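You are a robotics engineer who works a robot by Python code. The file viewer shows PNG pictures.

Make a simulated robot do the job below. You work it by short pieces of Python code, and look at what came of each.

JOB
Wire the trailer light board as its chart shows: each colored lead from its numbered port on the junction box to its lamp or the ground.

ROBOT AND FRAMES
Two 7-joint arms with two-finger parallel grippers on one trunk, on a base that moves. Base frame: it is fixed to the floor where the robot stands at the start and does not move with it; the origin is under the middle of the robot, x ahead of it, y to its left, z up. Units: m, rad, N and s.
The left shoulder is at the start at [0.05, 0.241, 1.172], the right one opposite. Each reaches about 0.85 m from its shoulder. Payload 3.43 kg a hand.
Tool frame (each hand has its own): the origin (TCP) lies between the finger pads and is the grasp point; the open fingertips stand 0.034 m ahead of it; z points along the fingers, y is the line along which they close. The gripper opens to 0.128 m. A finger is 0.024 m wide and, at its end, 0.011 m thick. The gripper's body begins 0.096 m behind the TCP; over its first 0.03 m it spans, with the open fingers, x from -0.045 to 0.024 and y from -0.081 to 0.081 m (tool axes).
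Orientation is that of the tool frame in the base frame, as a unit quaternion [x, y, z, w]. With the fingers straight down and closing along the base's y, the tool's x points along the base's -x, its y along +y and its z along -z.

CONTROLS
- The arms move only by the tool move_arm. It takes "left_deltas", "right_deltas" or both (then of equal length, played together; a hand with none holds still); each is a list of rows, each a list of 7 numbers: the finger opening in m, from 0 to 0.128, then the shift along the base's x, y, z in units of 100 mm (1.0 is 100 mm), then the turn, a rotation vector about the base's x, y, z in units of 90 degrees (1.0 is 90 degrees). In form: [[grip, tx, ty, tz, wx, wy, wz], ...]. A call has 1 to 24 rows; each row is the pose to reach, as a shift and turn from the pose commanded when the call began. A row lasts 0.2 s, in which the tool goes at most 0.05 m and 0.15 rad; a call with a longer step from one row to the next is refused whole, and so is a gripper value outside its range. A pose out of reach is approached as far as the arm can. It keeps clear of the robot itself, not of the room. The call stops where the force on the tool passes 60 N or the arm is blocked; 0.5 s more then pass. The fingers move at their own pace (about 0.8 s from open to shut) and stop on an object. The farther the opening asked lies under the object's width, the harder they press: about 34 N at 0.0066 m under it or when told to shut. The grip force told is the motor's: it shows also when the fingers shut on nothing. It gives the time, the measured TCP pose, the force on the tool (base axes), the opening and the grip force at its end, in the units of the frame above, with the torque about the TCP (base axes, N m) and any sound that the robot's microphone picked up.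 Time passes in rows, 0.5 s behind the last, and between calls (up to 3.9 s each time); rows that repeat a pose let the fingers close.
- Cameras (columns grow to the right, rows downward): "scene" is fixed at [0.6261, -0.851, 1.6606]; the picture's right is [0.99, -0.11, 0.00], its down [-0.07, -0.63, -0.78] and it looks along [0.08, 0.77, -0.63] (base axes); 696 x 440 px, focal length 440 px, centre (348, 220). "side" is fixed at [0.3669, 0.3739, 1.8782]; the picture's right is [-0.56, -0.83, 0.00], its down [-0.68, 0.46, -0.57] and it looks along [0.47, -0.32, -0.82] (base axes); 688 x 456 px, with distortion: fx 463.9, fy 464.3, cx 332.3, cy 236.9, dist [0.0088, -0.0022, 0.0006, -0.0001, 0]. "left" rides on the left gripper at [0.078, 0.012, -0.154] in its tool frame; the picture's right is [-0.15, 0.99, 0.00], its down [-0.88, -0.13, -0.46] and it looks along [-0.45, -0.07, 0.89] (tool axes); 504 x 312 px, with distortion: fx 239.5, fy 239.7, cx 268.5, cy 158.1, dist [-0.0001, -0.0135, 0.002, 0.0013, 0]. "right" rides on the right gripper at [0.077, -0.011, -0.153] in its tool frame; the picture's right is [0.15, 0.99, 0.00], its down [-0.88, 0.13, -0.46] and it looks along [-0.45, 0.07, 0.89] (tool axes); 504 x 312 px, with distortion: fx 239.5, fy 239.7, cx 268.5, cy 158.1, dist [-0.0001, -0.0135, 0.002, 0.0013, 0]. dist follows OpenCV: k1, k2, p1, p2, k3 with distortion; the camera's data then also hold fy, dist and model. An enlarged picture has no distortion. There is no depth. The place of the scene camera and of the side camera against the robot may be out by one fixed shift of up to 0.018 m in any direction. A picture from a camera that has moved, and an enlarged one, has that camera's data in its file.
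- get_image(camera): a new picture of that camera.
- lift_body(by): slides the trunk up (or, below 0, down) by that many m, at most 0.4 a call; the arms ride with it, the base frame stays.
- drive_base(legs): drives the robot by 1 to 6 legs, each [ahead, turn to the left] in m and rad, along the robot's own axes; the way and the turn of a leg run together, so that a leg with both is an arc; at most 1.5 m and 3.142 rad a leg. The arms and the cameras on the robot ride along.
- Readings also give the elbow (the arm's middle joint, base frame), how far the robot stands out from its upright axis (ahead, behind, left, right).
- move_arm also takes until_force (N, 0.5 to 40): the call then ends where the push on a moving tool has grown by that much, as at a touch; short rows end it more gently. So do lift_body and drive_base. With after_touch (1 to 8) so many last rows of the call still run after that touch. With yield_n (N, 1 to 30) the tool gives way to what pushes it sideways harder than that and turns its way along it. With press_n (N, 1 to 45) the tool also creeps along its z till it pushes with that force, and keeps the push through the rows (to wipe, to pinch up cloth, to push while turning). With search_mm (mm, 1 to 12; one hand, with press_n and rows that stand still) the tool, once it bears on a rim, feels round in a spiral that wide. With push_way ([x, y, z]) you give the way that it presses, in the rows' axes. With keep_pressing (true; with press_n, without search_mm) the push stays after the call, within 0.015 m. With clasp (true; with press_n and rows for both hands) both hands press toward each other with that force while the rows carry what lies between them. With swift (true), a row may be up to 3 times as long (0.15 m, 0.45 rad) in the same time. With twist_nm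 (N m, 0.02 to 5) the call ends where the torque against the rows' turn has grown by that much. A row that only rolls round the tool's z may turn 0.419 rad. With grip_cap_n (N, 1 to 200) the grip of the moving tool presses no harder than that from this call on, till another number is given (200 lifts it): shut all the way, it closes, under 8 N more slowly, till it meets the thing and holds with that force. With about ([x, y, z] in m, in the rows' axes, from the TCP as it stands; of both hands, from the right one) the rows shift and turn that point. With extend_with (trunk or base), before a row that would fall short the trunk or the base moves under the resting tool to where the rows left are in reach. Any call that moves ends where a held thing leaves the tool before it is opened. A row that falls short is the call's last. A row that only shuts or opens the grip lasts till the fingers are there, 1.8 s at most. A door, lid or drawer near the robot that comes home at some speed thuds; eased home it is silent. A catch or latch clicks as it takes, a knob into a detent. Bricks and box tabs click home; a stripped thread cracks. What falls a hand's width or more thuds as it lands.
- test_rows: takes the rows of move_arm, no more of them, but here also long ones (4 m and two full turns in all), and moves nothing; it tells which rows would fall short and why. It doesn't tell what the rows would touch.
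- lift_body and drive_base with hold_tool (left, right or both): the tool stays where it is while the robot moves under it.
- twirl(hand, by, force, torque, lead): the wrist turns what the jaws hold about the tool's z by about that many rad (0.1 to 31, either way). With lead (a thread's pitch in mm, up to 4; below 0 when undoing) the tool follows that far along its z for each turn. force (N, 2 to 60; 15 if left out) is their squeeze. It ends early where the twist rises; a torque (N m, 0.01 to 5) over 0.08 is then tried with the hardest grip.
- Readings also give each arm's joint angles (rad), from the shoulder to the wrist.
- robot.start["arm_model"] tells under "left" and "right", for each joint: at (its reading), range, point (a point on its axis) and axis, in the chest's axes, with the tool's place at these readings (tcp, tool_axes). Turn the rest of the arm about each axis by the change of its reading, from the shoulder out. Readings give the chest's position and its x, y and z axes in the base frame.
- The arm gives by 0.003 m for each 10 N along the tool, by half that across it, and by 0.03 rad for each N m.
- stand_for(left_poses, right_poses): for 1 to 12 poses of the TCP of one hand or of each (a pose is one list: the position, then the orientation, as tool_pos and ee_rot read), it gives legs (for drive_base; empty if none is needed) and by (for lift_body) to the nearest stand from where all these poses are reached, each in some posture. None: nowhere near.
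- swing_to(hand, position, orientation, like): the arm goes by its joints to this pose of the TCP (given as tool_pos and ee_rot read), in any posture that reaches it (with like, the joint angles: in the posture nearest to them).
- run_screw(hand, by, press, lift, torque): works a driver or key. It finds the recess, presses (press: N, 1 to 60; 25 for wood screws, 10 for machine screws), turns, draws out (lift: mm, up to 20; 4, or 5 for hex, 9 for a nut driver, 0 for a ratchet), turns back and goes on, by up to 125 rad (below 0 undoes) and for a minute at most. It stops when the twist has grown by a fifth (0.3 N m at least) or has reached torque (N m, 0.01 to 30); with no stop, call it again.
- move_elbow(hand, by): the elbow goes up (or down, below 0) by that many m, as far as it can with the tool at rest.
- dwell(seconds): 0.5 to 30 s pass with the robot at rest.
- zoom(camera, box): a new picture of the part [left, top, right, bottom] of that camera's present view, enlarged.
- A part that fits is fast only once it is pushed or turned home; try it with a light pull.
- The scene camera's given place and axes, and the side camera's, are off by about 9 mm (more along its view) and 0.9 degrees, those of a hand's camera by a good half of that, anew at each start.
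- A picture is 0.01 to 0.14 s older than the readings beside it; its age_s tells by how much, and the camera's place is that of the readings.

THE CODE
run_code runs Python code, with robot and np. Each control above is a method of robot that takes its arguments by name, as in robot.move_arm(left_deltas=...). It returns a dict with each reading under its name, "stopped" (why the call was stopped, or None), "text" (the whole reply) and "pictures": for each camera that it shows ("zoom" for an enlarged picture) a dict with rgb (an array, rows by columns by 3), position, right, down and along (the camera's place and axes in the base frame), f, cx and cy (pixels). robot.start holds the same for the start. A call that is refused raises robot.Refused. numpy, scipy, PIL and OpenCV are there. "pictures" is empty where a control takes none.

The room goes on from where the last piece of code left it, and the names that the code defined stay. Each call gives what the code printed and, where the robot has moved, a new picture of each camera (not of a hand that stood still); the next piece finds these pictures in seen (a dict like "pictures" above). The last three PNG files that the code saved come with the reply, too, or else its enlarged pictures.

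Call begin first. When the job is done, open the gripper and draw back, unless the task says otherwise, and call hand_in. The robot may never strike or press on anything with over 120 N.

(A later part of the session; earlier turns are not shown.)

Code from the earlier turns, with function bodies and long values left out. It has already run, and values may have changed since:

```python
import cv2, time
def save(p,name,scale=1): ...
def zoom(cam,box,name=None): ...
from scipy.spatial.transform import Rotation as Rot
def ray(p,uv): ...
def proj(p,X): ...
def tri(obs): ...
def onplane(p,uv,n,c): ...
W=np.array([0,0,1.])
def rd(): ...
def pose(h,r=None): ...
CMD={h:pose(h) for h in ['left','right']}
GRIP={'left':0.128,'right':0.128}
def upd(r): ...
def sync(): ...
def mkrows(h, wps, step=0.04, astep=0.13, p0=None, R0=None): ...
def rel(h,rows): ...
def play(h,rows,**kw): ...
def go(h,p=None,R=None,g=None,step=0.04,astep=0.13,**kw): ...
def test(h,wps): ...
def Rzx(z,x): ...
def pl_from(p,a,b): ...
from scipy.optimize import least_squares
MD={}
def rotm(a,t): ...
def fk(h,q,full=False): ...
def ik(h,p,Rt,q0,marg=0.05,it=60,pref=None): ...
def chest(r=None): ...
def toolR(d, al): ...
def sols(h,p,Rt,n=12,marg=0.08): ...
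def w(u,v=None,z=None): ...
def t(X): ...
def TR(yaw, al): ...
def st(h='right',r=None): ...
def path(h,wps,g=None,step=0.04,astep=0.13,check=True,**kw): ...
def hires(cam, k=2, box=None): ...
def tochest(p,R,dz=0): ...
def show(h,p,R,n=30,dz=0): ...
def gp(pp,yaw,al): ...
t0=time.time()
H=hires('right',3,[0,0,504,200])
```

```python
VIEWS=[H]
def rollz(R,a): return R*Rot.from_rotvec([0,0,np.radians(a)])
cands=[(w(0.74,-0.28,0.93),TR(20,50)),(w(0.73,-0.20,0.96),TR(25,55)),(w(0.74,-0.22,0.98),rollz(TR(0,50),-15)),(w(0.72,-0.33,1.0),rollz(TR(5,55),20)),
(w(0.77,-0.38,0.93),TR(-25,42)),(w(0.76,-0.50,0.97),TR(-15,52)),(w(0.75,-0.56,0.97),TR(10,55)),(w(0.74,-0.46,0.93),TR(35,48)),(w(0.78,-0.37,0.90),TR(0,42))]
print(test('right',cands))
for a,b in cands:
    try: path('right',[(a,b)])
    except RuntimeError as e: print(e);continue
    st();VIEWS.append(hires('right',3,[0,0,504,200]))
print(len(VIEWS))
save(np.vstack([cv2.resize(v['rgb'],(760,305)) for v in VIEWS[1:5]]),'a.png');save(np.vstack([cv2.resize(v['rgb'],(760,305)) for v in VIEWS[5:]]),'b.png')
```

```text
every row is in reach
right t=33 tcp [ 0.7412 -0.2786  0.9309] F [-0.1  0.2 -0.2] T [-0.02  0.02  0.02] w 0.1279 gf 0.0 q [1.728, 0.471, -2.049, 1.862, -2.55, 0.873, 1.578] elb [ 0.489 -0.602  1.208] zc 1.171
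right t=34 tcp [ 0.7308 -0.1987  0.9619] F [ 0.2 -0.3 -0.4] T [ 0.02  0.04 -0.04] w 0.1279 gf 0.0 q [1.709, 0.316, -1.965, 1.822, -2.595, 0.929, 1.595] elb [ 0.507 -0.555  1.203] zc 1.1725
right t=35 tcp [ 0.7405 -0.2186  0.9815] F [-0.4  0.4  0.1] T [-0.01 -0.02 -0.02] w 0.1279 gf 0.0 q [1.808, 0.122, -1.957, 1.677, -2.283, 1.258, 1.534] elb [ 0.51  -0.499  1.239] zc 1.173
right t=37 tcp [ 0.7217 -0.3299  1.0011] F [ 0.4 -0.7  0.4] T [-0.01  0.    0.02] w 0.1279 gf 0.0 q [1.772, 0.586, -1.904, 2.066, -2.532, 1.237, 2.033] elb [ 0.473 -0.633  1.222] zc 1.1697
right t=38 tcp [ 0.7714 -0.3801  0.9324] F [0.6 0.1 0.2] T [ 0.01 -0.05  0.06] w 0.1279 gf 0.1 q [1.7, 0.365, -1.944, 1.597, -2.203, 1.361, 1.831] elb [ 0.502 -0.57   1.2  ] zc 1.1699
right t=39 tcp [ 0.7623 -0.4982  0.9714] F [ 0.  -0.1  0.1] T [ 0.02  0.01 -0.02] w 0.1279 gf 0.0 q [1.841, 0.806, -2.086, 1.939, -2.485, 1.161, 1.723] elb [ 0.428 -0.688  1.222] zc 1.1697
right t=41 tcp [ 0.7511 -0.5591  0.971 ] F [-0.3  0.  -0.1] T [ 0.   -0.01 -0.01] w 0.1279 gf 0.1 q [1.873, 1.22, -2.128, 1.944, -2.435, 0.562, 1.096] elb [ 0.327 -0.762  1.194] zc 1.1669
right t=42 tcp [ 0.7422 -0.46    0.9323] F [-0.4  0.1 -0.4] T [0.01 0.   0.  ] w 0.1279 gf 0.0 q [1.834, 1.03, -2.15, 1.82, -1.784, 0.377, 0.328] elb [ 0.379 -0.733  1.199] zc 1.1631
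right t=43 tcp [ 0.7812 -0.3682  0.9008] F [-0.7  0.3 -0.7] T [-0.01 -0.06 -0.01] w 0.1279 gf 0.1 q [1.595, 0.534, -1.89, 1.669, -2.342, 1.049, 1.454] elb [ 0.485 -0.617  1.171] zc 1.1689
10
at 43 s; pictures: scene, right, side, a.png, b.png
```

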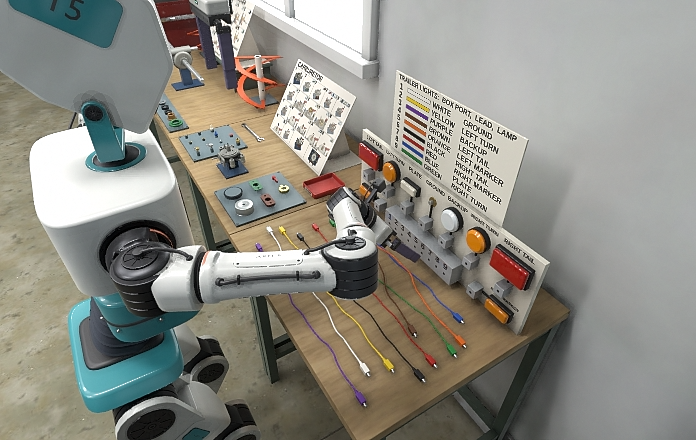

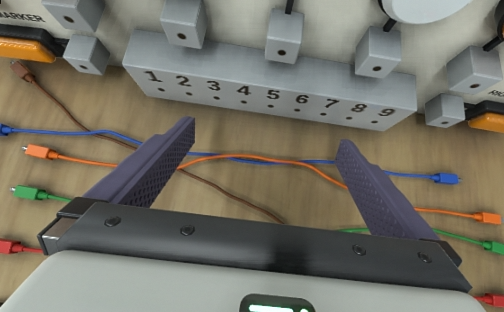

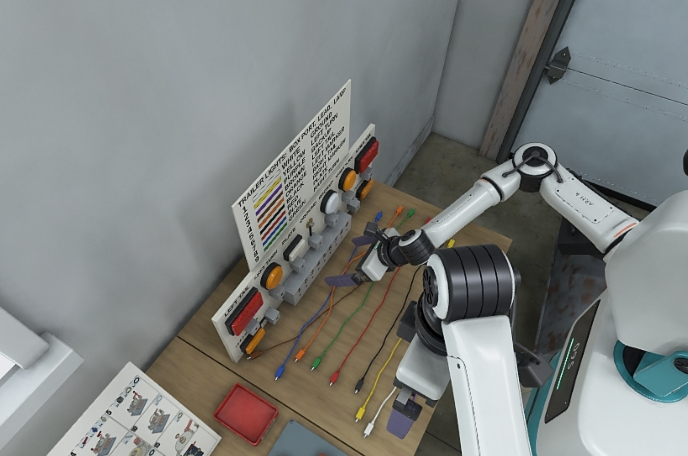

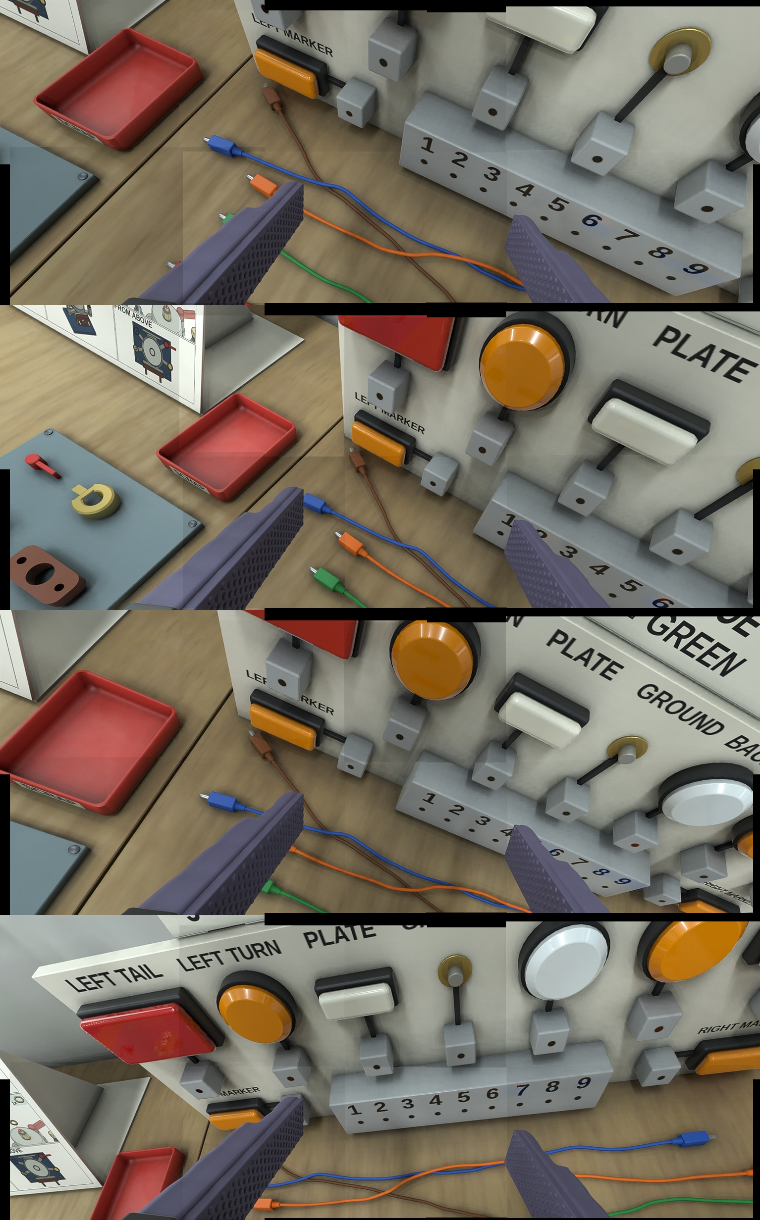

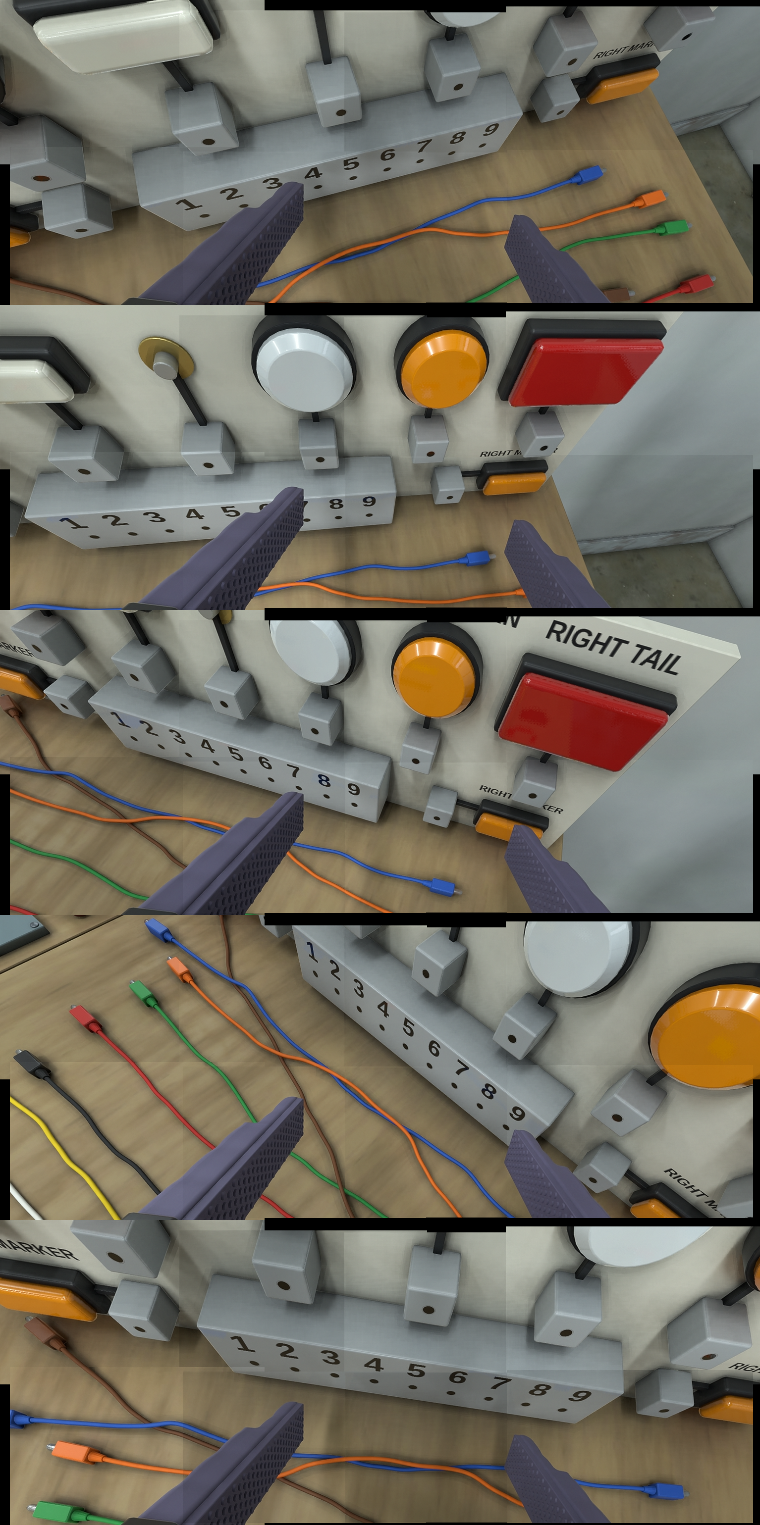

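```python
def big(i,x,y):
    v=VIEWS[i];return (v,(x*v['rgb'].shape[1]/760,(y%305)*v['rgb'].shape[0]/305))
init={}
p0=[(533,300),(606,311),(679,322),(750,333),(821,344),(891,355),(960,365),(1028,376),(1095,386)]
p4=[(361,1123),(386,1120),(412,1117),(438,1114),(465,1111),(492,1107),(520,1104),(548,1101),(577,1098)]
p7=[(129,740),(155,746),(181,754),(207,762),(235,771),(263,779),(291,787),(321,796),(352,805)]
for i in range(9): init[str(i+1)]=tri([(H,p0[i]),big(4,*p4[i])])[0]
A=tri([(H,p0[0]),big(1,423,162)])[0];B=tri([(H,p0[8]),big(8,507,1128)])[0];print(t(A),t(B))
for i in range(9): init[str(i+1)]=A+(B-A)*i/8
init['LM']=tri([(H,(331,243)),big(2,430,478)])[0]
init['LTurn']=tri([(H,(328,81)),big(2,483,447)])[0]
init['Plate']=tri([(H,(607,129)),big(2,580,501)])[0]
init['Gnd']=tri([(H,(849,170)),big(2,677,551)])[0]
init['Back']=tri([(H,(1082,209)),big(7,317,728)])[0]
init['RTurn']=tri([(H,(1327,251)),big(7,416,755)])[0]
init['RM']=tri([(H,(1278,391)),big(7,438,814)])[0]
init['LTail']=tri([big(2,380,390),big(4,199,1086)])[0]
init['RTail']=tri([big(6,543,448),big(7,532,796)])[0]
for k in init: print(k,t(init[k]))
def blobs(v):
    g=cv2.GaussianBlur(v['rgb'].astype(np.float32),(0,0),0.7);g=g[...,1:].mean(2)
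    bg=cv2.morphologyEx(g,cv2.MORPH_CLOSE,cv2.getStructuringElement(cv2.MORPH_ELLIPSE,(41,41)))
    ra=g/(bg+1);mk=(ra<0.62).astype(np.uint8)
    n,lab,stt,ce=cv2.connectedComponentsWithStats(mk);out=[]
    for i in range(1,n):
        if not 20<stt[i,4]<1500: continue
        x,y,ww,hh=stt[i,:4];m=(lab[y:y+hh,x:x+ww]==i)
        ys,xs=np.nonzero(m);C=np.cov(np.stack([xs,ys]));ev=np.linalg.eigvalsh(C)
        fill=m.sum()/(4*np.pi*np.sqrt(max(ev[0]*ev[1],1e-6)))
        if fill>0.93 and ev[1]/max(ev[0],1e-3)<12: out.append((ce[i][0],ce[i][1],4*np.sqrt(ev[1])))
    return np.array(out)
BL=[blobs(v) for v in VIEWS]
def cam_corr(v,c,dp=np.zeros(6)):
    Rc=np.stack([v['right'],v['down'],v['along']],1);Rc=Rot.from_matrix(Rc).as_matrix()
    o=dict(v);o['position']=v['position']+Rc@c[:3]+dp[:3]
    Rn=Rot.from_rotvec(dp[3:]).as_matrix()@Rc@Rot.from_rotvec(c[3:6]).as_matrix();o['right'],o['down'],o['along']=Rn.T
    return o
def pj(v,X):
    X=np.atleast_2d(X)-v['position'];zz=X@v['along'];return np.stack([v['f']*(X@v['right'])/zz+v['cx'],v['f']*(X@v['down'])/zz+v['cy']],1)
names=list(init)
def assoc(P,c,tol):
    ob=[]
    for i,v in enumerate(VIEWS):
        uv=pj(cam_corr(v,c),P)
        for j in range(len(P)):
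            d=np.linalg.norm(BL[i][:,:2]-uv[j],axis=1);k=d.argmin()
            if d[k]<tol: ob.append((i,j,*BL[i][k]))
    return np.array(ob)
def solve(P,c,ob,sp=0.0003,sr=0.0007):
    nv=len(VIEWS)
    def res(x):
        c=x[:6];P=x[6:6+3*len(names)].reshape(-1,3);D=x[6+3*len(names):].reshape(-1,6);o=[]
        for i,v in enumerate(VIEWS):
            s=ob[ob[:,0]==i];o.append(((pj(cam_corr(v,c,D[i]),P[s[:,1].astype(int)])-s[:,2:4])/0.4).ravel())
        o+= [(D[:,:3]/sp).ravel(),(D[:,3:]/sr).ravel(),c[:3]/0.01,c[3:]/0.02]
        return np.concatenate(o)
    s=least_squares(res,np.r_[c,P.ravel(),np.zeros(6*nv)],loss='soft_l1',x_scale=1e-3)
    x=s.x;cov=np.linalg.inv(s.jac.T@s.jac)
    return x[6:6+3*len(names)].reshape(-1,3),x[:6],x[6+3*len(names):].reshape(-1,6),s.fun[:2*len(ob)]*0.4,np.sqrt(np.diag(cov))
P=np.array([init[k] for k in names]);c=np.zeros(6)
for tol in [16,6]:
    ob=assoc(P,c,tol);P,c,D,rs,sd_=solve(P,c,ob);print(len(ob),'rms',np.sqrt((rs**2).mean()),'c',c,sd_[:6])
print(D*1000)
for j,k in enumerate(names):
    s=ob[ob[:,1]==j];dia=np.median([r_[4]*((P[j]-VIEWS[int(r_[0])]['position'])@VIEWS[int(r_[0])]['along'])/VIEWS[int(r_[0])]['f'] for r_ in s])
    print(k,t(P[j]),len(s),sd_[6+3*j:9+3*j],'dia %.4f'%dia)
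```

```text
[ 0.866  -0.2466  0.8242] [ 0.859  -0.4873  0.83  ]
1 [ 0.866  -0.2466  0.8242]
2 [ 0.8651 -0.2767  0.8249]
3 [ 0.8643 -0.3068  0.8257]
4 [ 0.8634 -0.3369  0.8264]
5 [ 0.8625 -0.367   0.8271]
6 [ 0.8616 -0.397   0.8278]
7 [ 0.8607 -0.4271  0.8285]
8 [ 0.8598 -0.4572  0.8293]
9 [ 0.859  -0.4873  0.83  ]
LM [ 0.8882 -0.1543  0.8197]
LTurn [ 0.88   -0.1948  0.9002]
Plate [ 0.8772 -0.2862  0.8999]
Gnd [ 0.877  -0.3686  0.8995]
Back [ 0.8782 -0.4514  0.9013]
RTurn [ 0.8755 -0.5397  0.9039]
RM [ 0.8759 -0.5731  0.8311]
LTail [ 0.8894 -0.0859  0.8976]
RTail [ 0.8691 -0.6401  0.9056]
125 rms 0.10512350101612866 c [ 0.002  -0.001  -0.0126 -0.0045 -0.     -0.0024] [0.0006 0.0008 0.0015 0.0013 0.0014 0.0015]
139 rms 0.10470394416349178 c [ 0.0018 -0.0009 -0.0124 -0.0043  0.0005 -0.0022] [0.0006 0.0007 0.0015 0.0012 0.0012 0.0014]
[[ 0.6488  0.1845 -0.1106 -0.0754 -0.2723 -0.0715]
 [ 0.1995 -0.1959 -0.4571  0.254   0.0699 -1.049 ]
 [-0.1123  0.2145  0.2408  0.4062 -0.0107  0.2182]
 [-0.0434 -0.451  -0.8885  0.0366  1.3731 -0.4326]
 [-0.2365 -0.4226  0.1916 -0.5933  0.0235  0.1325]
 [-0.2072  0.2851  0.2218 -0.0982  0.194   0.0563]
 [ 0.2166 -0.1563  0.0233 -0.3271 -0.4269 -0.0497]
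 [-1.2986 -0.1783  0.0856 -0.0162  1.0583  0.1644]
 [ 0.0506  0.4494 -0.8965 -0.0307 -0.0172  0.3144]
 [ 0.148   0.1934  1.1465  0.1854 -0.7338  0.1867]]
1 [ 0.8584 -0.2503  0.8386] 10 [0.0007 0.0006 0.0015] dia 0.0071
2 [ 0.8581 -0.2802  0.8387] 9 [0.0007 0.0006 0.0015] dia 0.0069
3 [ 0.8579 -0.3101  0.8387] 8 [0.0007 0.0006 0.0015] dia 0.0066
4 [ 0.8577 -0.34    0.8387] 9 [0.0007 0.0005 0.0015] dia 0.0066
5 [ 0.8574 -0.37    0.8387] 8 [0.0006 0.0005 0.0015] dia 0.0066
6 [ 0.857  -0.3998  0.8389] 7 [0.0006 0.0005 0.0015] dia 0.0066
7 [ 0.8567 -0.4297  0.839 ] 8 [0.0006 0.0005 0.0015] dia 0.0066
8 [ 0.8564 -0.4595  0.8391] 9 [0.0006 0.0005 0.0015] dia 0.0066
9 [ 0.8562 -0.4894  0.839 ] 9 [0.0007 0.0005 0.0015] dia 0.0068
LM [ 0.8711 -0.1655  0.8406] 6 [0.0008 0.0007 0.0015] dia 0.0074
LTurn [ 0.871  -0.1985  0.9124] 7 [0.0007 0.0006 0.0015] dia 0.0071
Plate [ 0.8703 -0.2883  0.9123] 9 [0.0007 0.0006 0.0015] dia 0.0069
Gnd [ 0.8694 -0.3701  0.9125] 10 [0.0006 0.0005 0.0015] dia 0.0069
Back [ 0.8686 -0.4517  0.9126] 9 [0.0006 0.0005 0.0015] dia 0.0069
RTurn [ 0.8677 -0.5412  0.9127] 8 [0.0007 0.0006 0.0015] dia 0.0077
RM [ 0.8674 -0.5741  0.8409] 8 [0.0007 0.0006 0.0015] dia 0.0074
LTail [ 0.8722 -0.0955  0.9119] 3 [0.0009 0.001  0.0016] dia 0.0074
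RTail [ 0.8665 -0.6433  0.9132] 2 [0.001  0.0006 0.0017] dia 0.0068
at 43 s; pictures: none, as the robot has not moved
```

```python
CAL={'right':c.copy()}
path('right',[(w(0.72,-0.37,0.90),TR(0,42))]);
HO=zoom('right',[150,95,380,200],'a')
go('right',g=0.02);play('right',[(CMD['right'][0],CMD['right'][1],0.02)]*4);st()
zoom('right',[210,95,330,170],'b')
uv=proj(seen['scene'],pose('right')[0]);print(uv)
zoom('scene',[uv[0]-55,uv[1]-40,uv[0]+55,uv[1]+30],'c')
```

```text
right t=47 tcp [ 0.7208 -0.3705  0.8999] F [ 0.4 -0.3 -0.5] T [-0.01  0.03  0.01] w 0.0203 gf 0.1 q [1.595, 0.623, -1.908, 1.925, -2.442, 1.166, 1.592] elb [ 0.471 -0.642  1.173] zc 1.1698
[384.4671 244.0429]
at 47 s; pictures: scene, right, side, a.png, b.png, c.png
```

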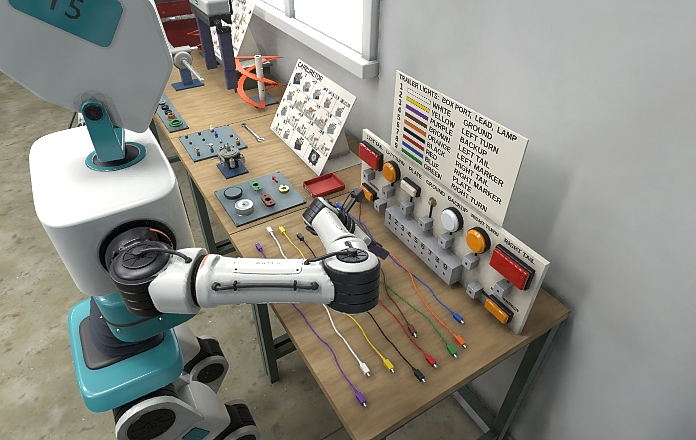

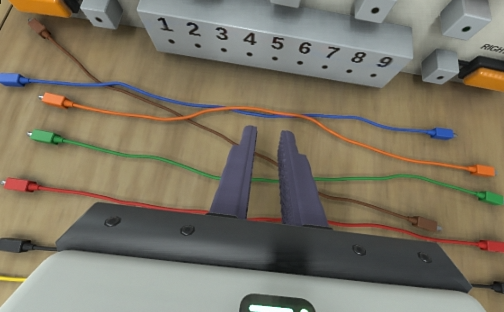

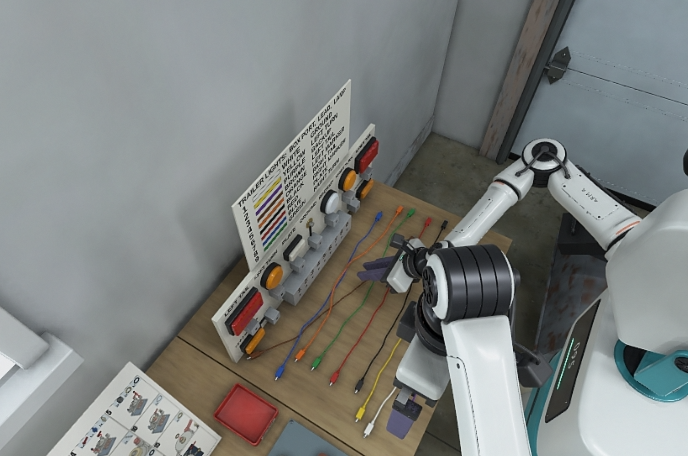

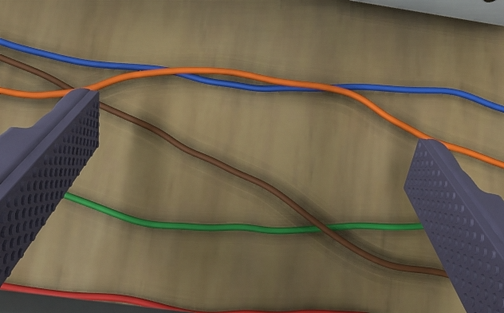

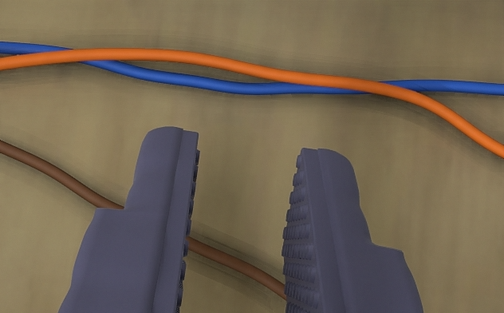

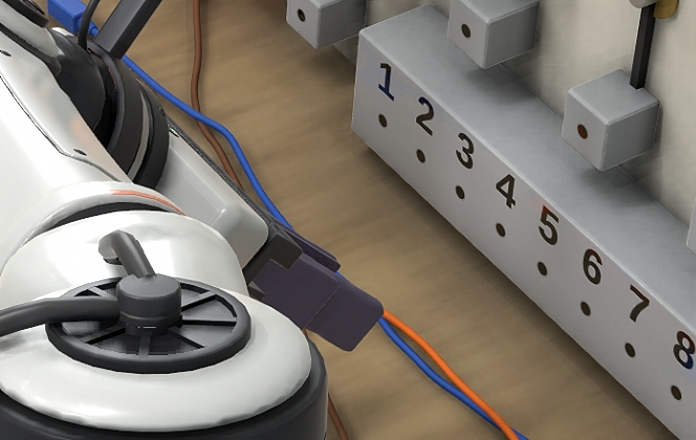

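```python
HOLE_W={k:P[j].copy() for j,k in enumerate(names)}
def cc(v,cam=None): return cam_corr(v,CAL[cam or v.get('cam','right')])
v5=cc(VIEWS[5])
o=onplane(*(lambda a:(cc(a[0]),a[1]))(big(5,650,199)),W,0.81);print(t(o))
R=TR(-90,42)
tp=o-0.03*R.as_matrix()[:,2]+W*0.05
path('right',[(w(0.72,-0.5,0.92),TR(-45,42)),(tp,R)],g=0.05);st()
A1=hires('right',5,[190,70,350,200]);save(A1,'a.png')
```

```text
[ 0.7672 -0.6496  0.81  ]
right t=50 tcp [ 0.7678 -0.6293  0.8826] F [0.2 0.  0.2] T [0.02 0.01 0.01] w 0.0505 gf 0.0 q [1.45, 0.401, -1.752, 0.85, -2.149, 1.672, 2.066] elb [ 0.499 -0.581  1.134] zc 1.1702
at 50 s; pictures: scene, right, side, a.png
```

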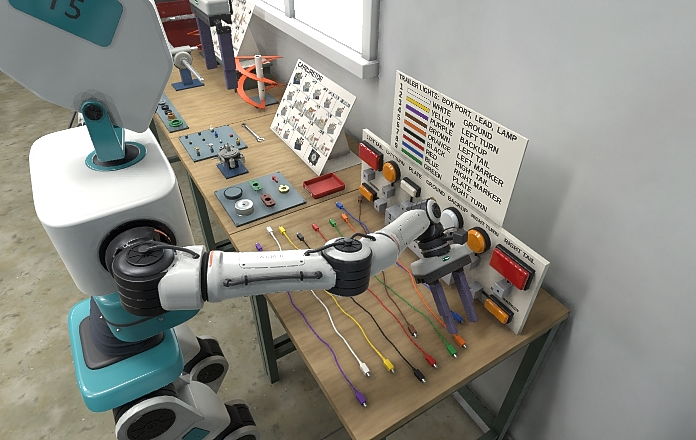

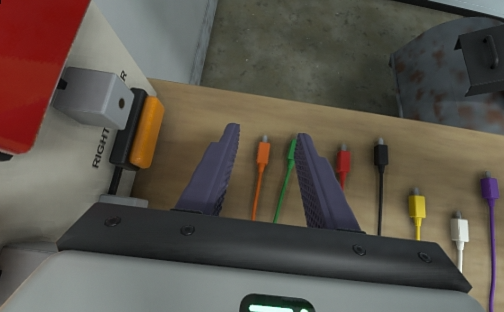

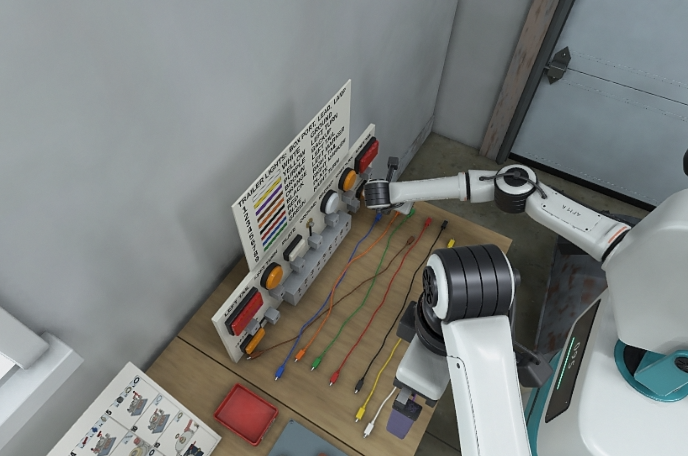

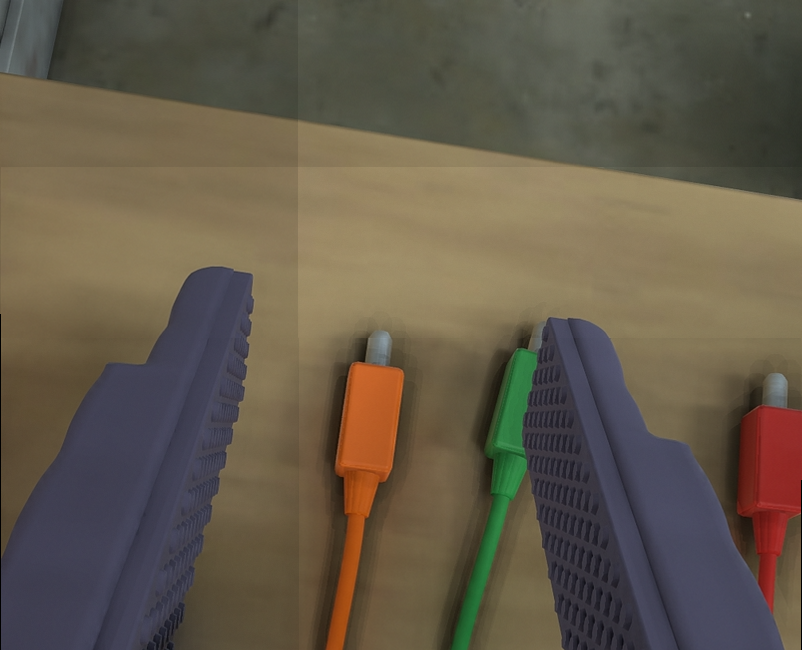

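```python
def crop(v,X,rad=70,s=4):
    uv=pj(v,X)[0];x0,y0=int(uv[0]-rad),int(uv[1]-rad)
    A=np.array([[s,0,-x0*s],[0,s,-y0*s]],float)
    o=dict(v);o['rgb']=cv2.warpAffine(v['rgb'],A,(2*rad*s,2*rad*s),flags=cv2.INTER_CUBIC);o['f']=v['f']*s;o['cx']=(v['cx']-x0)*s;o['cy']=(v['cy']-y0)*s
    return o
a1=cc(A1)
X=onplane(a1,(370,418),W,0.815);print(t(X))
C1=crop(a1,X,100,3);C2=crop(cam_corr(VIEWS[5],CAL['right'],D[5]),X,60,5)
save(np.hstack([C1['rgb'],C2['rgb']]),'a.png')
# table plane from SIFT matches between views
sift=cv2.SIFT_create(contrastThreshold=0.01)
VC=[cam_corr(v,CAL['right'],D[i]) for i,v in enumerate(VIEWS)]
KP=[sift.detectAndCompute(cv2.cvtColor(v['rgb'],cv2.COLOR_RGB2GRAY),None) for v in VC]
bf=cv2.BFMatcher();pts=[]
for i in range(10):
  for j in range(i+1,10):
    if np.linalg.norm(VC[i]['position']-VC[j]['position'])<0.04: continue
    for m,n_ in bf.knnMatch(KP[i][1],KP[j][1],k=2):
        if m.distance<0.7*n_.distance:
            X_,e=tri([(VC[i],KP[i][0][m.queryIdx].pt),(VC[j],KP[j][0][m.trainIdx].pt)])
            if max(e)<0.00015: pts.append(t(X_))
pts=np.array(pts);print(len(pts))
s=pts[(pts[:,2]>0.78)&(pts[:,2]<0.83)&(pts[:,0]<0.85)&(pts[:,1]<-0.02)]
print(np.histogram(s[:,2],bins=np.arange(0.79,0.825,0.001)))
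s=pts[(pts[:,2]>0.93)&(pts[:,0]>0.8)&(pts[:,0]<0.95)&(pts[:,1]<-0.02)]
print(np.histogram(s[:,0],bins=np.arange(0.85,0.91,0.002)))
print('red lamp corner',t(tri([(lambda a:(cc(a[0]),a[1]))(big(6,512,404)),(lambda a:(cc(a[0]),a[1]))(big(7,500,741))])[0]))
print('amber centre',t(tri([(lambda a:(cc(a[0]),a[1]))(big(6,444,372)),(lambda a:(cc(a[0]),a[1]))(big(7,435,684))])[0]))
```

```text
[ 0.7669 -0.6511  0.815 ]
963
(array([ 0,  0,  0,  0,  0,  2,  1,  1,  5,  7, 12, 16,  5,  7,  8,  5,  3,  6,  4,  6,  4,  4,  2,  1,  0,  2,  0,  0,  0,  0,  0,  0,  0,  0]), array([0.79 , 0.791, 0.792, 0.793, 0.794, 0.795, 0.796, 0.797, 0.798, 0.799, 0.8  , 0.801, 0.802, 0.803, 0.804, 0.805, 0.806, 0.807, 0.808, 0.809,
       0.81 , 0.811, 0.812, 0.813, 0.814, 0.815, 0.816, 0.817, 0.818, 0.819, 0.82 , 0.821, 0.822, 0.823, 0.824]))
(array([ 0,  0,  0,  0,  0,  0,  0,  0,  0,  0,  0,  0,  1,  1,  0,  0,  2,  3,  0,  4,  1,  1,  2,  1,  3, 43,  1,  0,  0,  1]), array([0.85 , 0.852, 0.854, 0.856, 0.858, 0.86 , 0.862, 0.864, 0.866, 0.868, 0.87 , 0.872, 0.874, 0.876, 0.878, 0.88 , 0.882, 0.884, 0.886, 0.888,
       0.89 , 0.892, 0.894, 0.896, 0.898, 0.9  , 0.902, 0.904, 0.906, 0.908, 0.91 ]))
red lamp corner [ 0.8794 -0.6014  0.95  ]
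amber centre [ 0.8862 -0.5431  0.9752]
at 50 s; pictures: a.png
```

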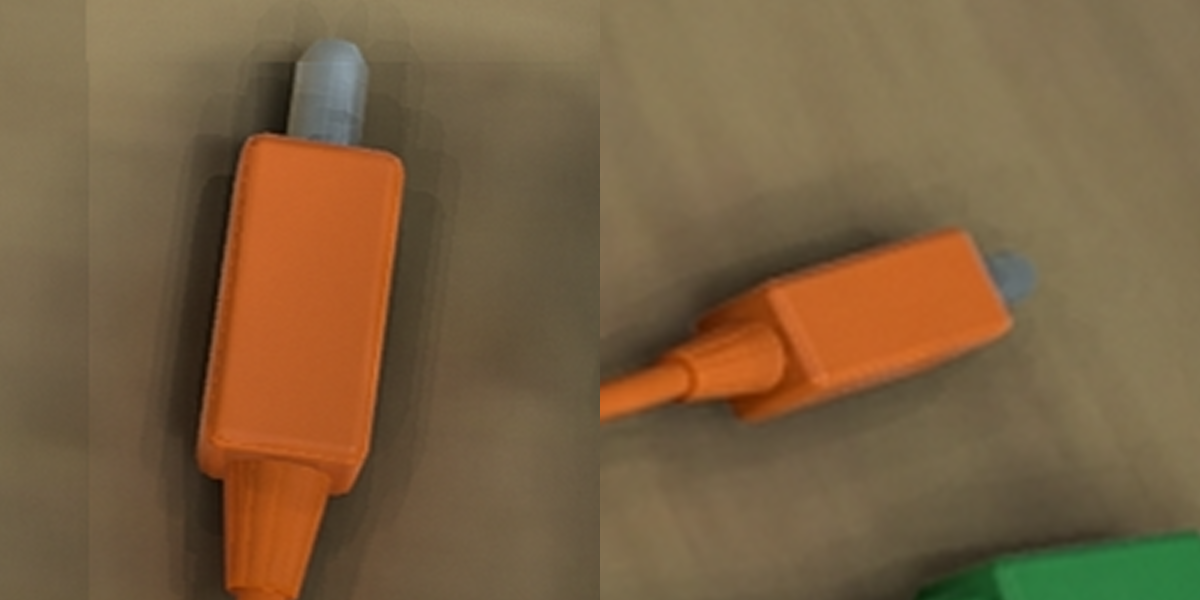

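```python
cs=[t(tri([(C1,a),(C2,b)])[0]) for a,b in [((247,133),(365,228)),((404,156),(413,323)),((205,440),(169,285)),((367,457),(220,389))]]
print(np.array(cs));print([tri([(C1,a),(C2,b)])[1] for a,b in [((247,133),(365,228)),((404,156),(413,323))]])
print('W',np.linalg.norm(cs[0]-cs[1]),np.linalg.norm(cs[2]-cs[3]),'L',np.linalg.norm(cs[0]-cs[2]),np.linalg.norm(cs[1]-cs[3]))
zt=0.814
cs=[t(onplane(C1,a,W,zt)) for a in [(245,133),(405,156),(205,440),(367,457)]];print(np.array(cs))
print('W',np.linalg.norm(cs[0]-cs[1]),np.linalg.norm(cs[2]-cs[3]),'L',np.linalg.norm(cs[0]-cs[2]),np.linalg.norm(cs[1]-cs[3]))
print('pin',t(onplane(C1,(335,40),W,zt-0.0065)),t(onplane(C1,(292,100),W,zt-0.0065)),t(onplane(C1,(366,108),W,zt-0.0065)))
print('boot end',t(onplane(C1,(262,598),W,zt-0.0065)), 'bottom',t(onplane(C1,(200,472),W,0.801)),t(onplane(C1,(350,493),W,0.801)))
```

```text
[[ 0.7724 -0.6638  0.8128]
 [ 0.7614 -0.6634  0.8132]
 [ 0.7727 -0.6408  0.8126]
 [ 0.7613 -0.6412  0.812 ]]
[[0.0001, 0.0001], [0.0006, 0.0006]]
W 0.011005028700098722 0.01144837236955995 L 0.023002242933922105 0.02227835731278025
[[ 0.7724 -0.6634  0.814 ]
 [ 0.7608 -0.6633  0.814 ]
 [ 0.7725 -0.6405  0.814 ]
 [ 0.761  -0.6408  0.814 ]]
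W 0.011660453767647124 0.011495193738857991 L 0.02290175462758471 0.02252317182335187
pin [ 0.7665 -0.6737  0.8075] [ 0.7691 -0.6686  0.8075] [ 0.7636 -0.6688  0.8075]
boot end [ 0.7669 -0.6311  0.8075] bottom [ 0.7722 -0.6411  0.801 ] [ 0.761 -0.641  0.801]
at 50 s; pictures: none, as the robot has not moved
```

```python
from scipy.optimize import minimize
from scipy.ndimage import map_coordinates
# refine table frame from the holes
pp=np.array([HOLE_W[k] for k in ['LTail','LTurn','Plate','Gnd','Back','RTurn','RTail']]);dv=np.linalg.svd(pp[:,:2]-pp[:,:2].mean(0))[2][0]
th=np.arctan2(dv[1],dv[0])%np.pi-np.pi/2;print(np.degrees(th))
U=np.array([np.cos(th),np.sin(th),0]);V=np.array([-np.sin(th),np.cos(th),0]);M=np.stack([U,V,W],1);RM=Rot.from_matrix(M)
for k in HOLE_W: print(k,t(HOLE_W[k]))
PL,PW,PIN,PD=0.0232,0.0117,0.0105,0.0055
ZT=0.8012
BOX=np.array([[a*PL/2,b*PW/2,c_*PW/2] for a in(-1,1) for b in(-1,1) for c_ in(-1,1)])
ang_=np.linspace(0,2*np.pi,16,endpoint=False)
def ring(s,r): return np.stack([np.full(16,s),r*np.cos(ang_),r*np.sin(ang_)],1)
PINP=np.vstack([ring(PL/2,PD/2),ring(PL/2+PIN-0.002,PD/2),ring(PL/2+PIN,0.0014)])
BOOT=np.vstack([ring(-PL/2,0.004),ring(-PL/2-0.0097,0.0025)])
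def hull(v,c_,R,pts): 
    uv=pj(v,c_+R.apply(pts)).astype(np.float32);return cv2.convexHull(uv)[:,0]
def overlay(v,c_,R,im=None,col=(0,255,255)):
    im=v['rgb'].copy() if im is None else im
    for pts in (BOX,PINP,BOOT,BOX[1::2]):
        cv2.polylines(im,[np.round(hull(v,c_,R,pts)*16).astype(np.int32)],True,col,1,cv2.LINE_AA,4)
    return im
def feat(rgb):
    a=cv2.GaussianBlur(rgb,(0,0),0.8).astype(np.float32)+8;s=a.sum(2,keepdims=True)
    return np.concatenate([a[...,:2]/s*6,np.log(s)*0.6],2)
def edge_score(v,F,c_,R,ref):
    # colour likeness just inside minus just outside the body's outline
    h=hull(v,c_,R,BOX);ce=h.mean(0);tot=0
    a=h;b=np.roll(h,-1,0);ln=np.linalg.norm(b-a,axis=1)+1e-6;nr=np.stack([(b-a)[:,1],-(b-a)[:,0]],1)/ln[:,None];nr*=np.sign(((a+b)/2-ce)*nr).sum(1,keepdims=True).clip(-1,1)*0+np.sign((((a+b)/2-ce)*nr).sum(1))[:,None]
    s=np.linspace(0.04,0.96,16)[None,:,None];q=a[:,None]+(b-a)[:,None]*s
    val=0
    for o in ref:
        i=(q-nr[:,None]*o).reshape(-1,2);e=(q+nr[:,None]*o).reshape(-1,2)
        val=val+(map_coordinates(F,i[:,::-1].T,order=1,mode='nearest')-map_coordinates(F,e[:,::-1].T,order=1,mode='nearest')).reshape(len(a),-1).mean(1)
    return (val*ln).sum()/ln.sum()/len(ref)
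def likeness(v,X):
    F=feat(v['rgb']);uv=pj(v,X)[0].round().astype(int);ref=np.median(F[uv[1]-4:uv[1]+5,uv[0]-4:uv[0]+5].reshape(-1,3),0)
    return np.exp(-((F-ref)**2).sum(2)/(2*0.28**2)).astype(np.float32)
def Ryaw(y): return RM*Rot.from_euler('z',y)
def fit_table(v,c0,yaw0):
    c0=np.array(c0,float);c0[2]=ZT+PW/2
    F=likeness(v,c0+W*PW/2);px=v['f']/((c0-v['position'])@v['along'])*0.001
    x=np.zeros(3)
    mk=lambda x:(c0+w(x[0]*1e-3,x[1]*1e-3,0),Ryaw(np.radians(yaw0+3*x[2])))
    for ref in ([1.5*px,3*px,4.5*px],[0.7*px,1.5*px],[0.3*px,0.6*px]):
        s=minimize(lambda x:-edge_score(v,F,*mk(x),ref),x,method='Nelder-Mead',options=dict(initial_simplex=np.vstack([x,x+np.eye(3)*ref[-1]/px]),xatol=0.01,fatol=1e-5));x=s.x
    return mk(x)[0],yaw0+3*x[2],-s.fun
cpl,ypl,sc_=fit_table(a1,onplane(a1,(370,418),W,0.813),-85);print(t(cpl),ypl,sc_)
C=crop(a1,cpl,110,3);save(overlay(C,cpl,Ryaw(np.radians(ypl))),'a.png')
```

```text
24.518294861021086
1 [ 0.8609 -0.2416  0.8386]
2 [ 0.8609 -0.2715  0.8387]
3 [ 0.861  -0.3014  0.8387]
4 [ 0.8611 -0.3313  0.8387]
5 [ 0.8611 -0.3613  0.8387]
6 [ 0.861  -0.3911  0.8389]
7 [ 0.861 -0.421  0.839]
8 [ 0.861  -0.4508  0.8391]
9 [ 0.8611 -0.4806  0.839 ]
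LM [ 0.8727 -0.1567  0.8406]
LTurn [ 0.8729 -0.1897  0.9124]
Plate [ 0.8731 -0.2795  0.9123]
Gnd [ 0.8731 -0.3612  0.9125]
Back [ 0.8731 -0.4429  0.9126]
RTurn [ 0.8732 -0.5324  0.9127]
RM [ 0.8732 -0.5653  0.8409]
LTail [ 0.8731 -0.0866  0.9119]
RTail [ 0.873  -0.6345  0.9132]
[ 0.7732 -0.6443  0.8071] -90.64337878787951 0.6767849922180176
at 50 s; pictures: a.png
```

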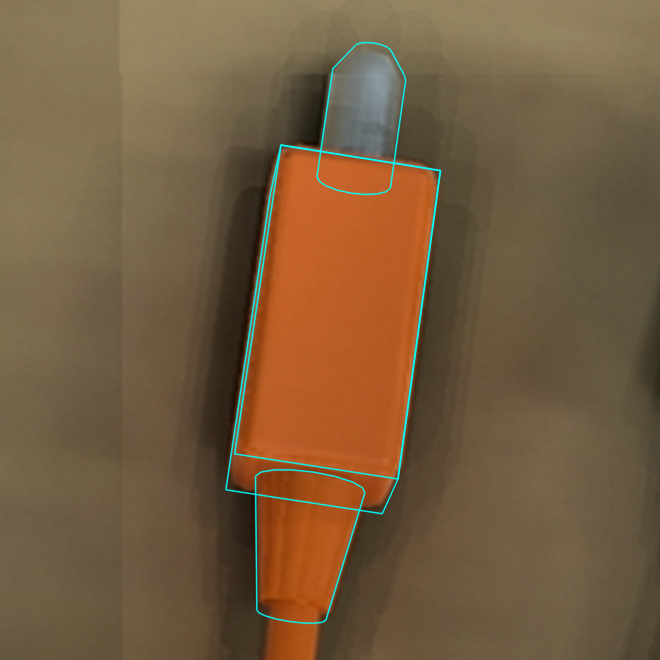

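```python
ALP=38
def grasp_pose(c_,yaw,al=None,s0=0.002,h0=0.001):
    al=ALP if al is None else al
    R=TR(yaw,al);m=R.as_matrix();d=Ryaw(np.radians(yaw)).apply([1,0,0])
    apex=c_+d*(-PL/2+s0)+W*(-PW/2+h0)
    return apex-0.034*m[:,2]+0.012*m[:,0],R
def hold(h,n=3,g=None,**kw):
    return play(h,[(CMD[h][0],CMD[h][1],GRIP[h] if g is None else g)]*n,**kw)
def look(h,X,k=6):
    # one zoomed picture centred on world point X
    p=robot.get_image(camera=h)['pictures'][h];p['cam']=h;Hh,Ww=p['rgb'].shape[:2]
    uv=proj(cc(p) if h in CAL else p,X);tw,th_=Ww/k,Hh/k
    x0=np.clip(uv[0]-tw/2,0,Ww-tw);y0=np.clip(uv[1]-th_/2,0,Hh-th_)
    z=zoom(h,[x0,y0,int(x0)+round(tw),int(y0)+round(th_)]);z['cam']=h
    return cc(z) if h in CAL else z
g_,R=grasp_pose(cpl,ypl)
path('right',[(g_+W*0.02,R)],g=0.024);hold('right',2);st()
v=look('right',cpl,4);cpl2,ypl2,sc_=fit_table(v,cpl,ypl);print(t(cpl2),ypl2,sc_)
im1=overlay(v,cpl2,Ryaw(np.radians(ypl2)))
g_,R=grasp_pose(cpl2,ypl2)
go('right',g_+W*0.005,R,step=0.01);st()
r=go('right',g_-W*0.006,R,step=0.001,until_force=2.5);st();print(r['text'][-400:])
print('dz vs plan',pose('right')[0][2]-g_[2])
v=look('right',cpl,4);save(np.hstack([im1,overlay(v,cpl2,Ryaw(np.radians(ypl2)))]),'a.png')
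```

```text
right t=51 tcp [ 0.7758 -0.6238  0.8572] F [-0.3  0.8  0.6] T [ 0.04  0.01 -0.02] w 0.0245 gf 0.1 q [1.41, 0.398, -1.724, 0.787, -2.121, 1.609, 2.056] elb [ 0.501 -0.574  1.122] zc 1.1702
[ 0.7742 -0.644   0.8071] -90.66406927531263 0.6323704719543457
right t=52 tcp [ 0.7754 -0.623   0.8431] F [-0.7  0.4  0.1] T [-0.01 -0.02  0.  ] w 0.0245 gf 0.0 q [1.384, 0.382, -1.728, 0.757, -2.126, 1.583, 2.058] elb [ 0.502 -0.567  1.114] zc 1.1702
STOPPED: stopped in row 11 (right hand): the force on the tool changed by as much as was asked; the commanded pose now lies on the row's line, as far along as the tool got
right t=55 tcp [ 0.775  -0.6228  0.835 ] F [ 0.3 -0.7  0.7] T [-0.01  0.   -0.05] w 0.0245 gf 0.1 q [1.368, 0.37, -1.73, 0.733, -2.129, 1.564, 2.058] elb [ 0.5   -0.567  1.106] zc 1.1702
-0.341, 0.06]
robot x, y, heading: [0.2421, -0.1455, 0.432]
stands out: [0.679, 0.28, 0.474, 0.425]
chest position: [0.2437, -0.1441, 1.1702]
chest axes: [[0.9072, 0.4207, 0.0001], [-0.4207, 0.9072, 0.0], [0.0, 0.0, 1.0]]
stops so far: 1
stopped in row 11 (right hand): the force on the tool changed by as much as was asked; the commanded pose now lies on the row's line, as far along as the tool got
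dz vs plan -0.0013803033265364917
at 55 s; pictures: scene, right, side, a.png
```

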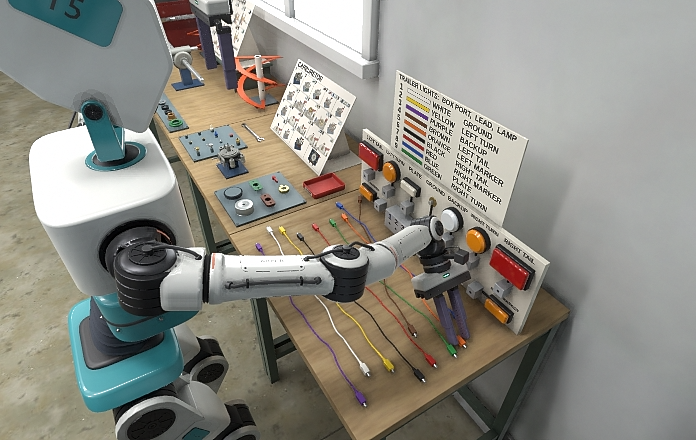

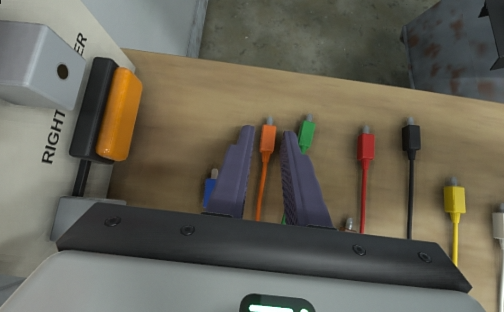

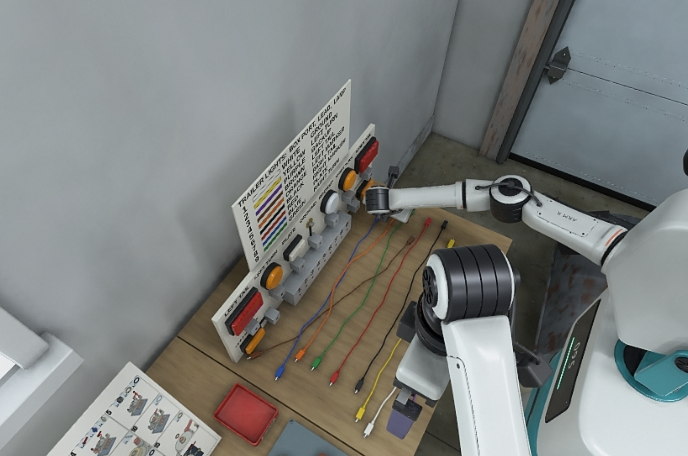

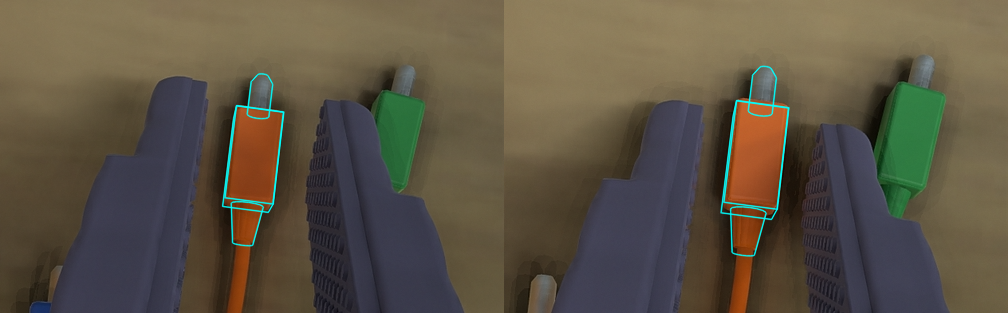

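```python
def inhand_nom(R_tool_al=None,s0=0.002,h0=0.001,al=None):
    g_,R=grasp_pose(np.zeros(3),0,al,s0,h0);return R.inv().apply(-g_),R.inv()*Ryaw(0)
def toolpose_of(v,h='right'):
    # tool pose that belongs to the (corrected) camera pose of picture v
    Rc=np.stack([v['right'],v['down'],v['along']],1);Rt=Rc@CT[h][1].T
    return v['position']-Rt@CT[h][0],Rot.from_matrix(Rt)
# camera in tool frame, averaged over the views
ps=[];rs_=[]
for v in VIEWS:
    p,R=v['tool'];vc=cc(v);ps.append(R.inv().apply(vc['position']-p));rs_.append(R.inv()*Rot.from_matrix(np.stack([vc['right'],vc['down'],vc['along']],1)))
CT={'right':(np.mean(ps,0),Rot.concatenate(rs_).mean().as_matrix())};print(CT,np.std(ps,0))
p=pose('right')[0]
go('right',np.r_[g_[:2],p[2]+0.0008],grasp_pose(cpl2,ypl2)[1])
hold('right',5,g=0.0);st()
v1=look('right',cpl2,6)
go('right',CMD['right'][0]+W*0.03,step=0.01);st()
pn,Rn=inhand_nom()
p,R=pose('right')
v=look('right',p+R.apply(pn),6);p,R=toolpose_of(v)
save(np.hstack([overlay(v1,cpl2,Ryaw(np.radians(ypl2))),overlay(v,p+R.apply(pn),R*Rn)]),'a.png',1.4)
```

```text
{'right': (array([ 0.0845, -0.0111, -0.1643]), array([[ 0.149 , -0.8779, -0.4551],
       [ 0.9888,  0.1323,  0.0684],
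       [ 0.0001, -0.4602,  0.8878]]))} [0.0007 0.0007 0.0009]
right t=58 tcp [ 0.7743 -0.6237  0.8352] F [ 1.3 -0.3 -0.7] T [ 0.02  0.04 -0.01] w 0.0109 gf 33.8 q [1.372, 0.386, -1.731, 0.763, -2.131, 1.569, 2.063] elb [ 0.501 -0.572  1.11 ] zc 1.1702
right t=59 tcp [ 0.7742 -0.6224  0.8654] F [-0.1  0.4 -0.5] T [ 0.02  0.   -0.01] w 0.0109 gf 33.5 q [1.422, 0.412, -1.723, 0.82, -2.121, 1.628, 2.059] elb [ 0.503 -0.578  1.123] zc 1.1702
at 59 s; pictures: scene, right, side, a.png
```

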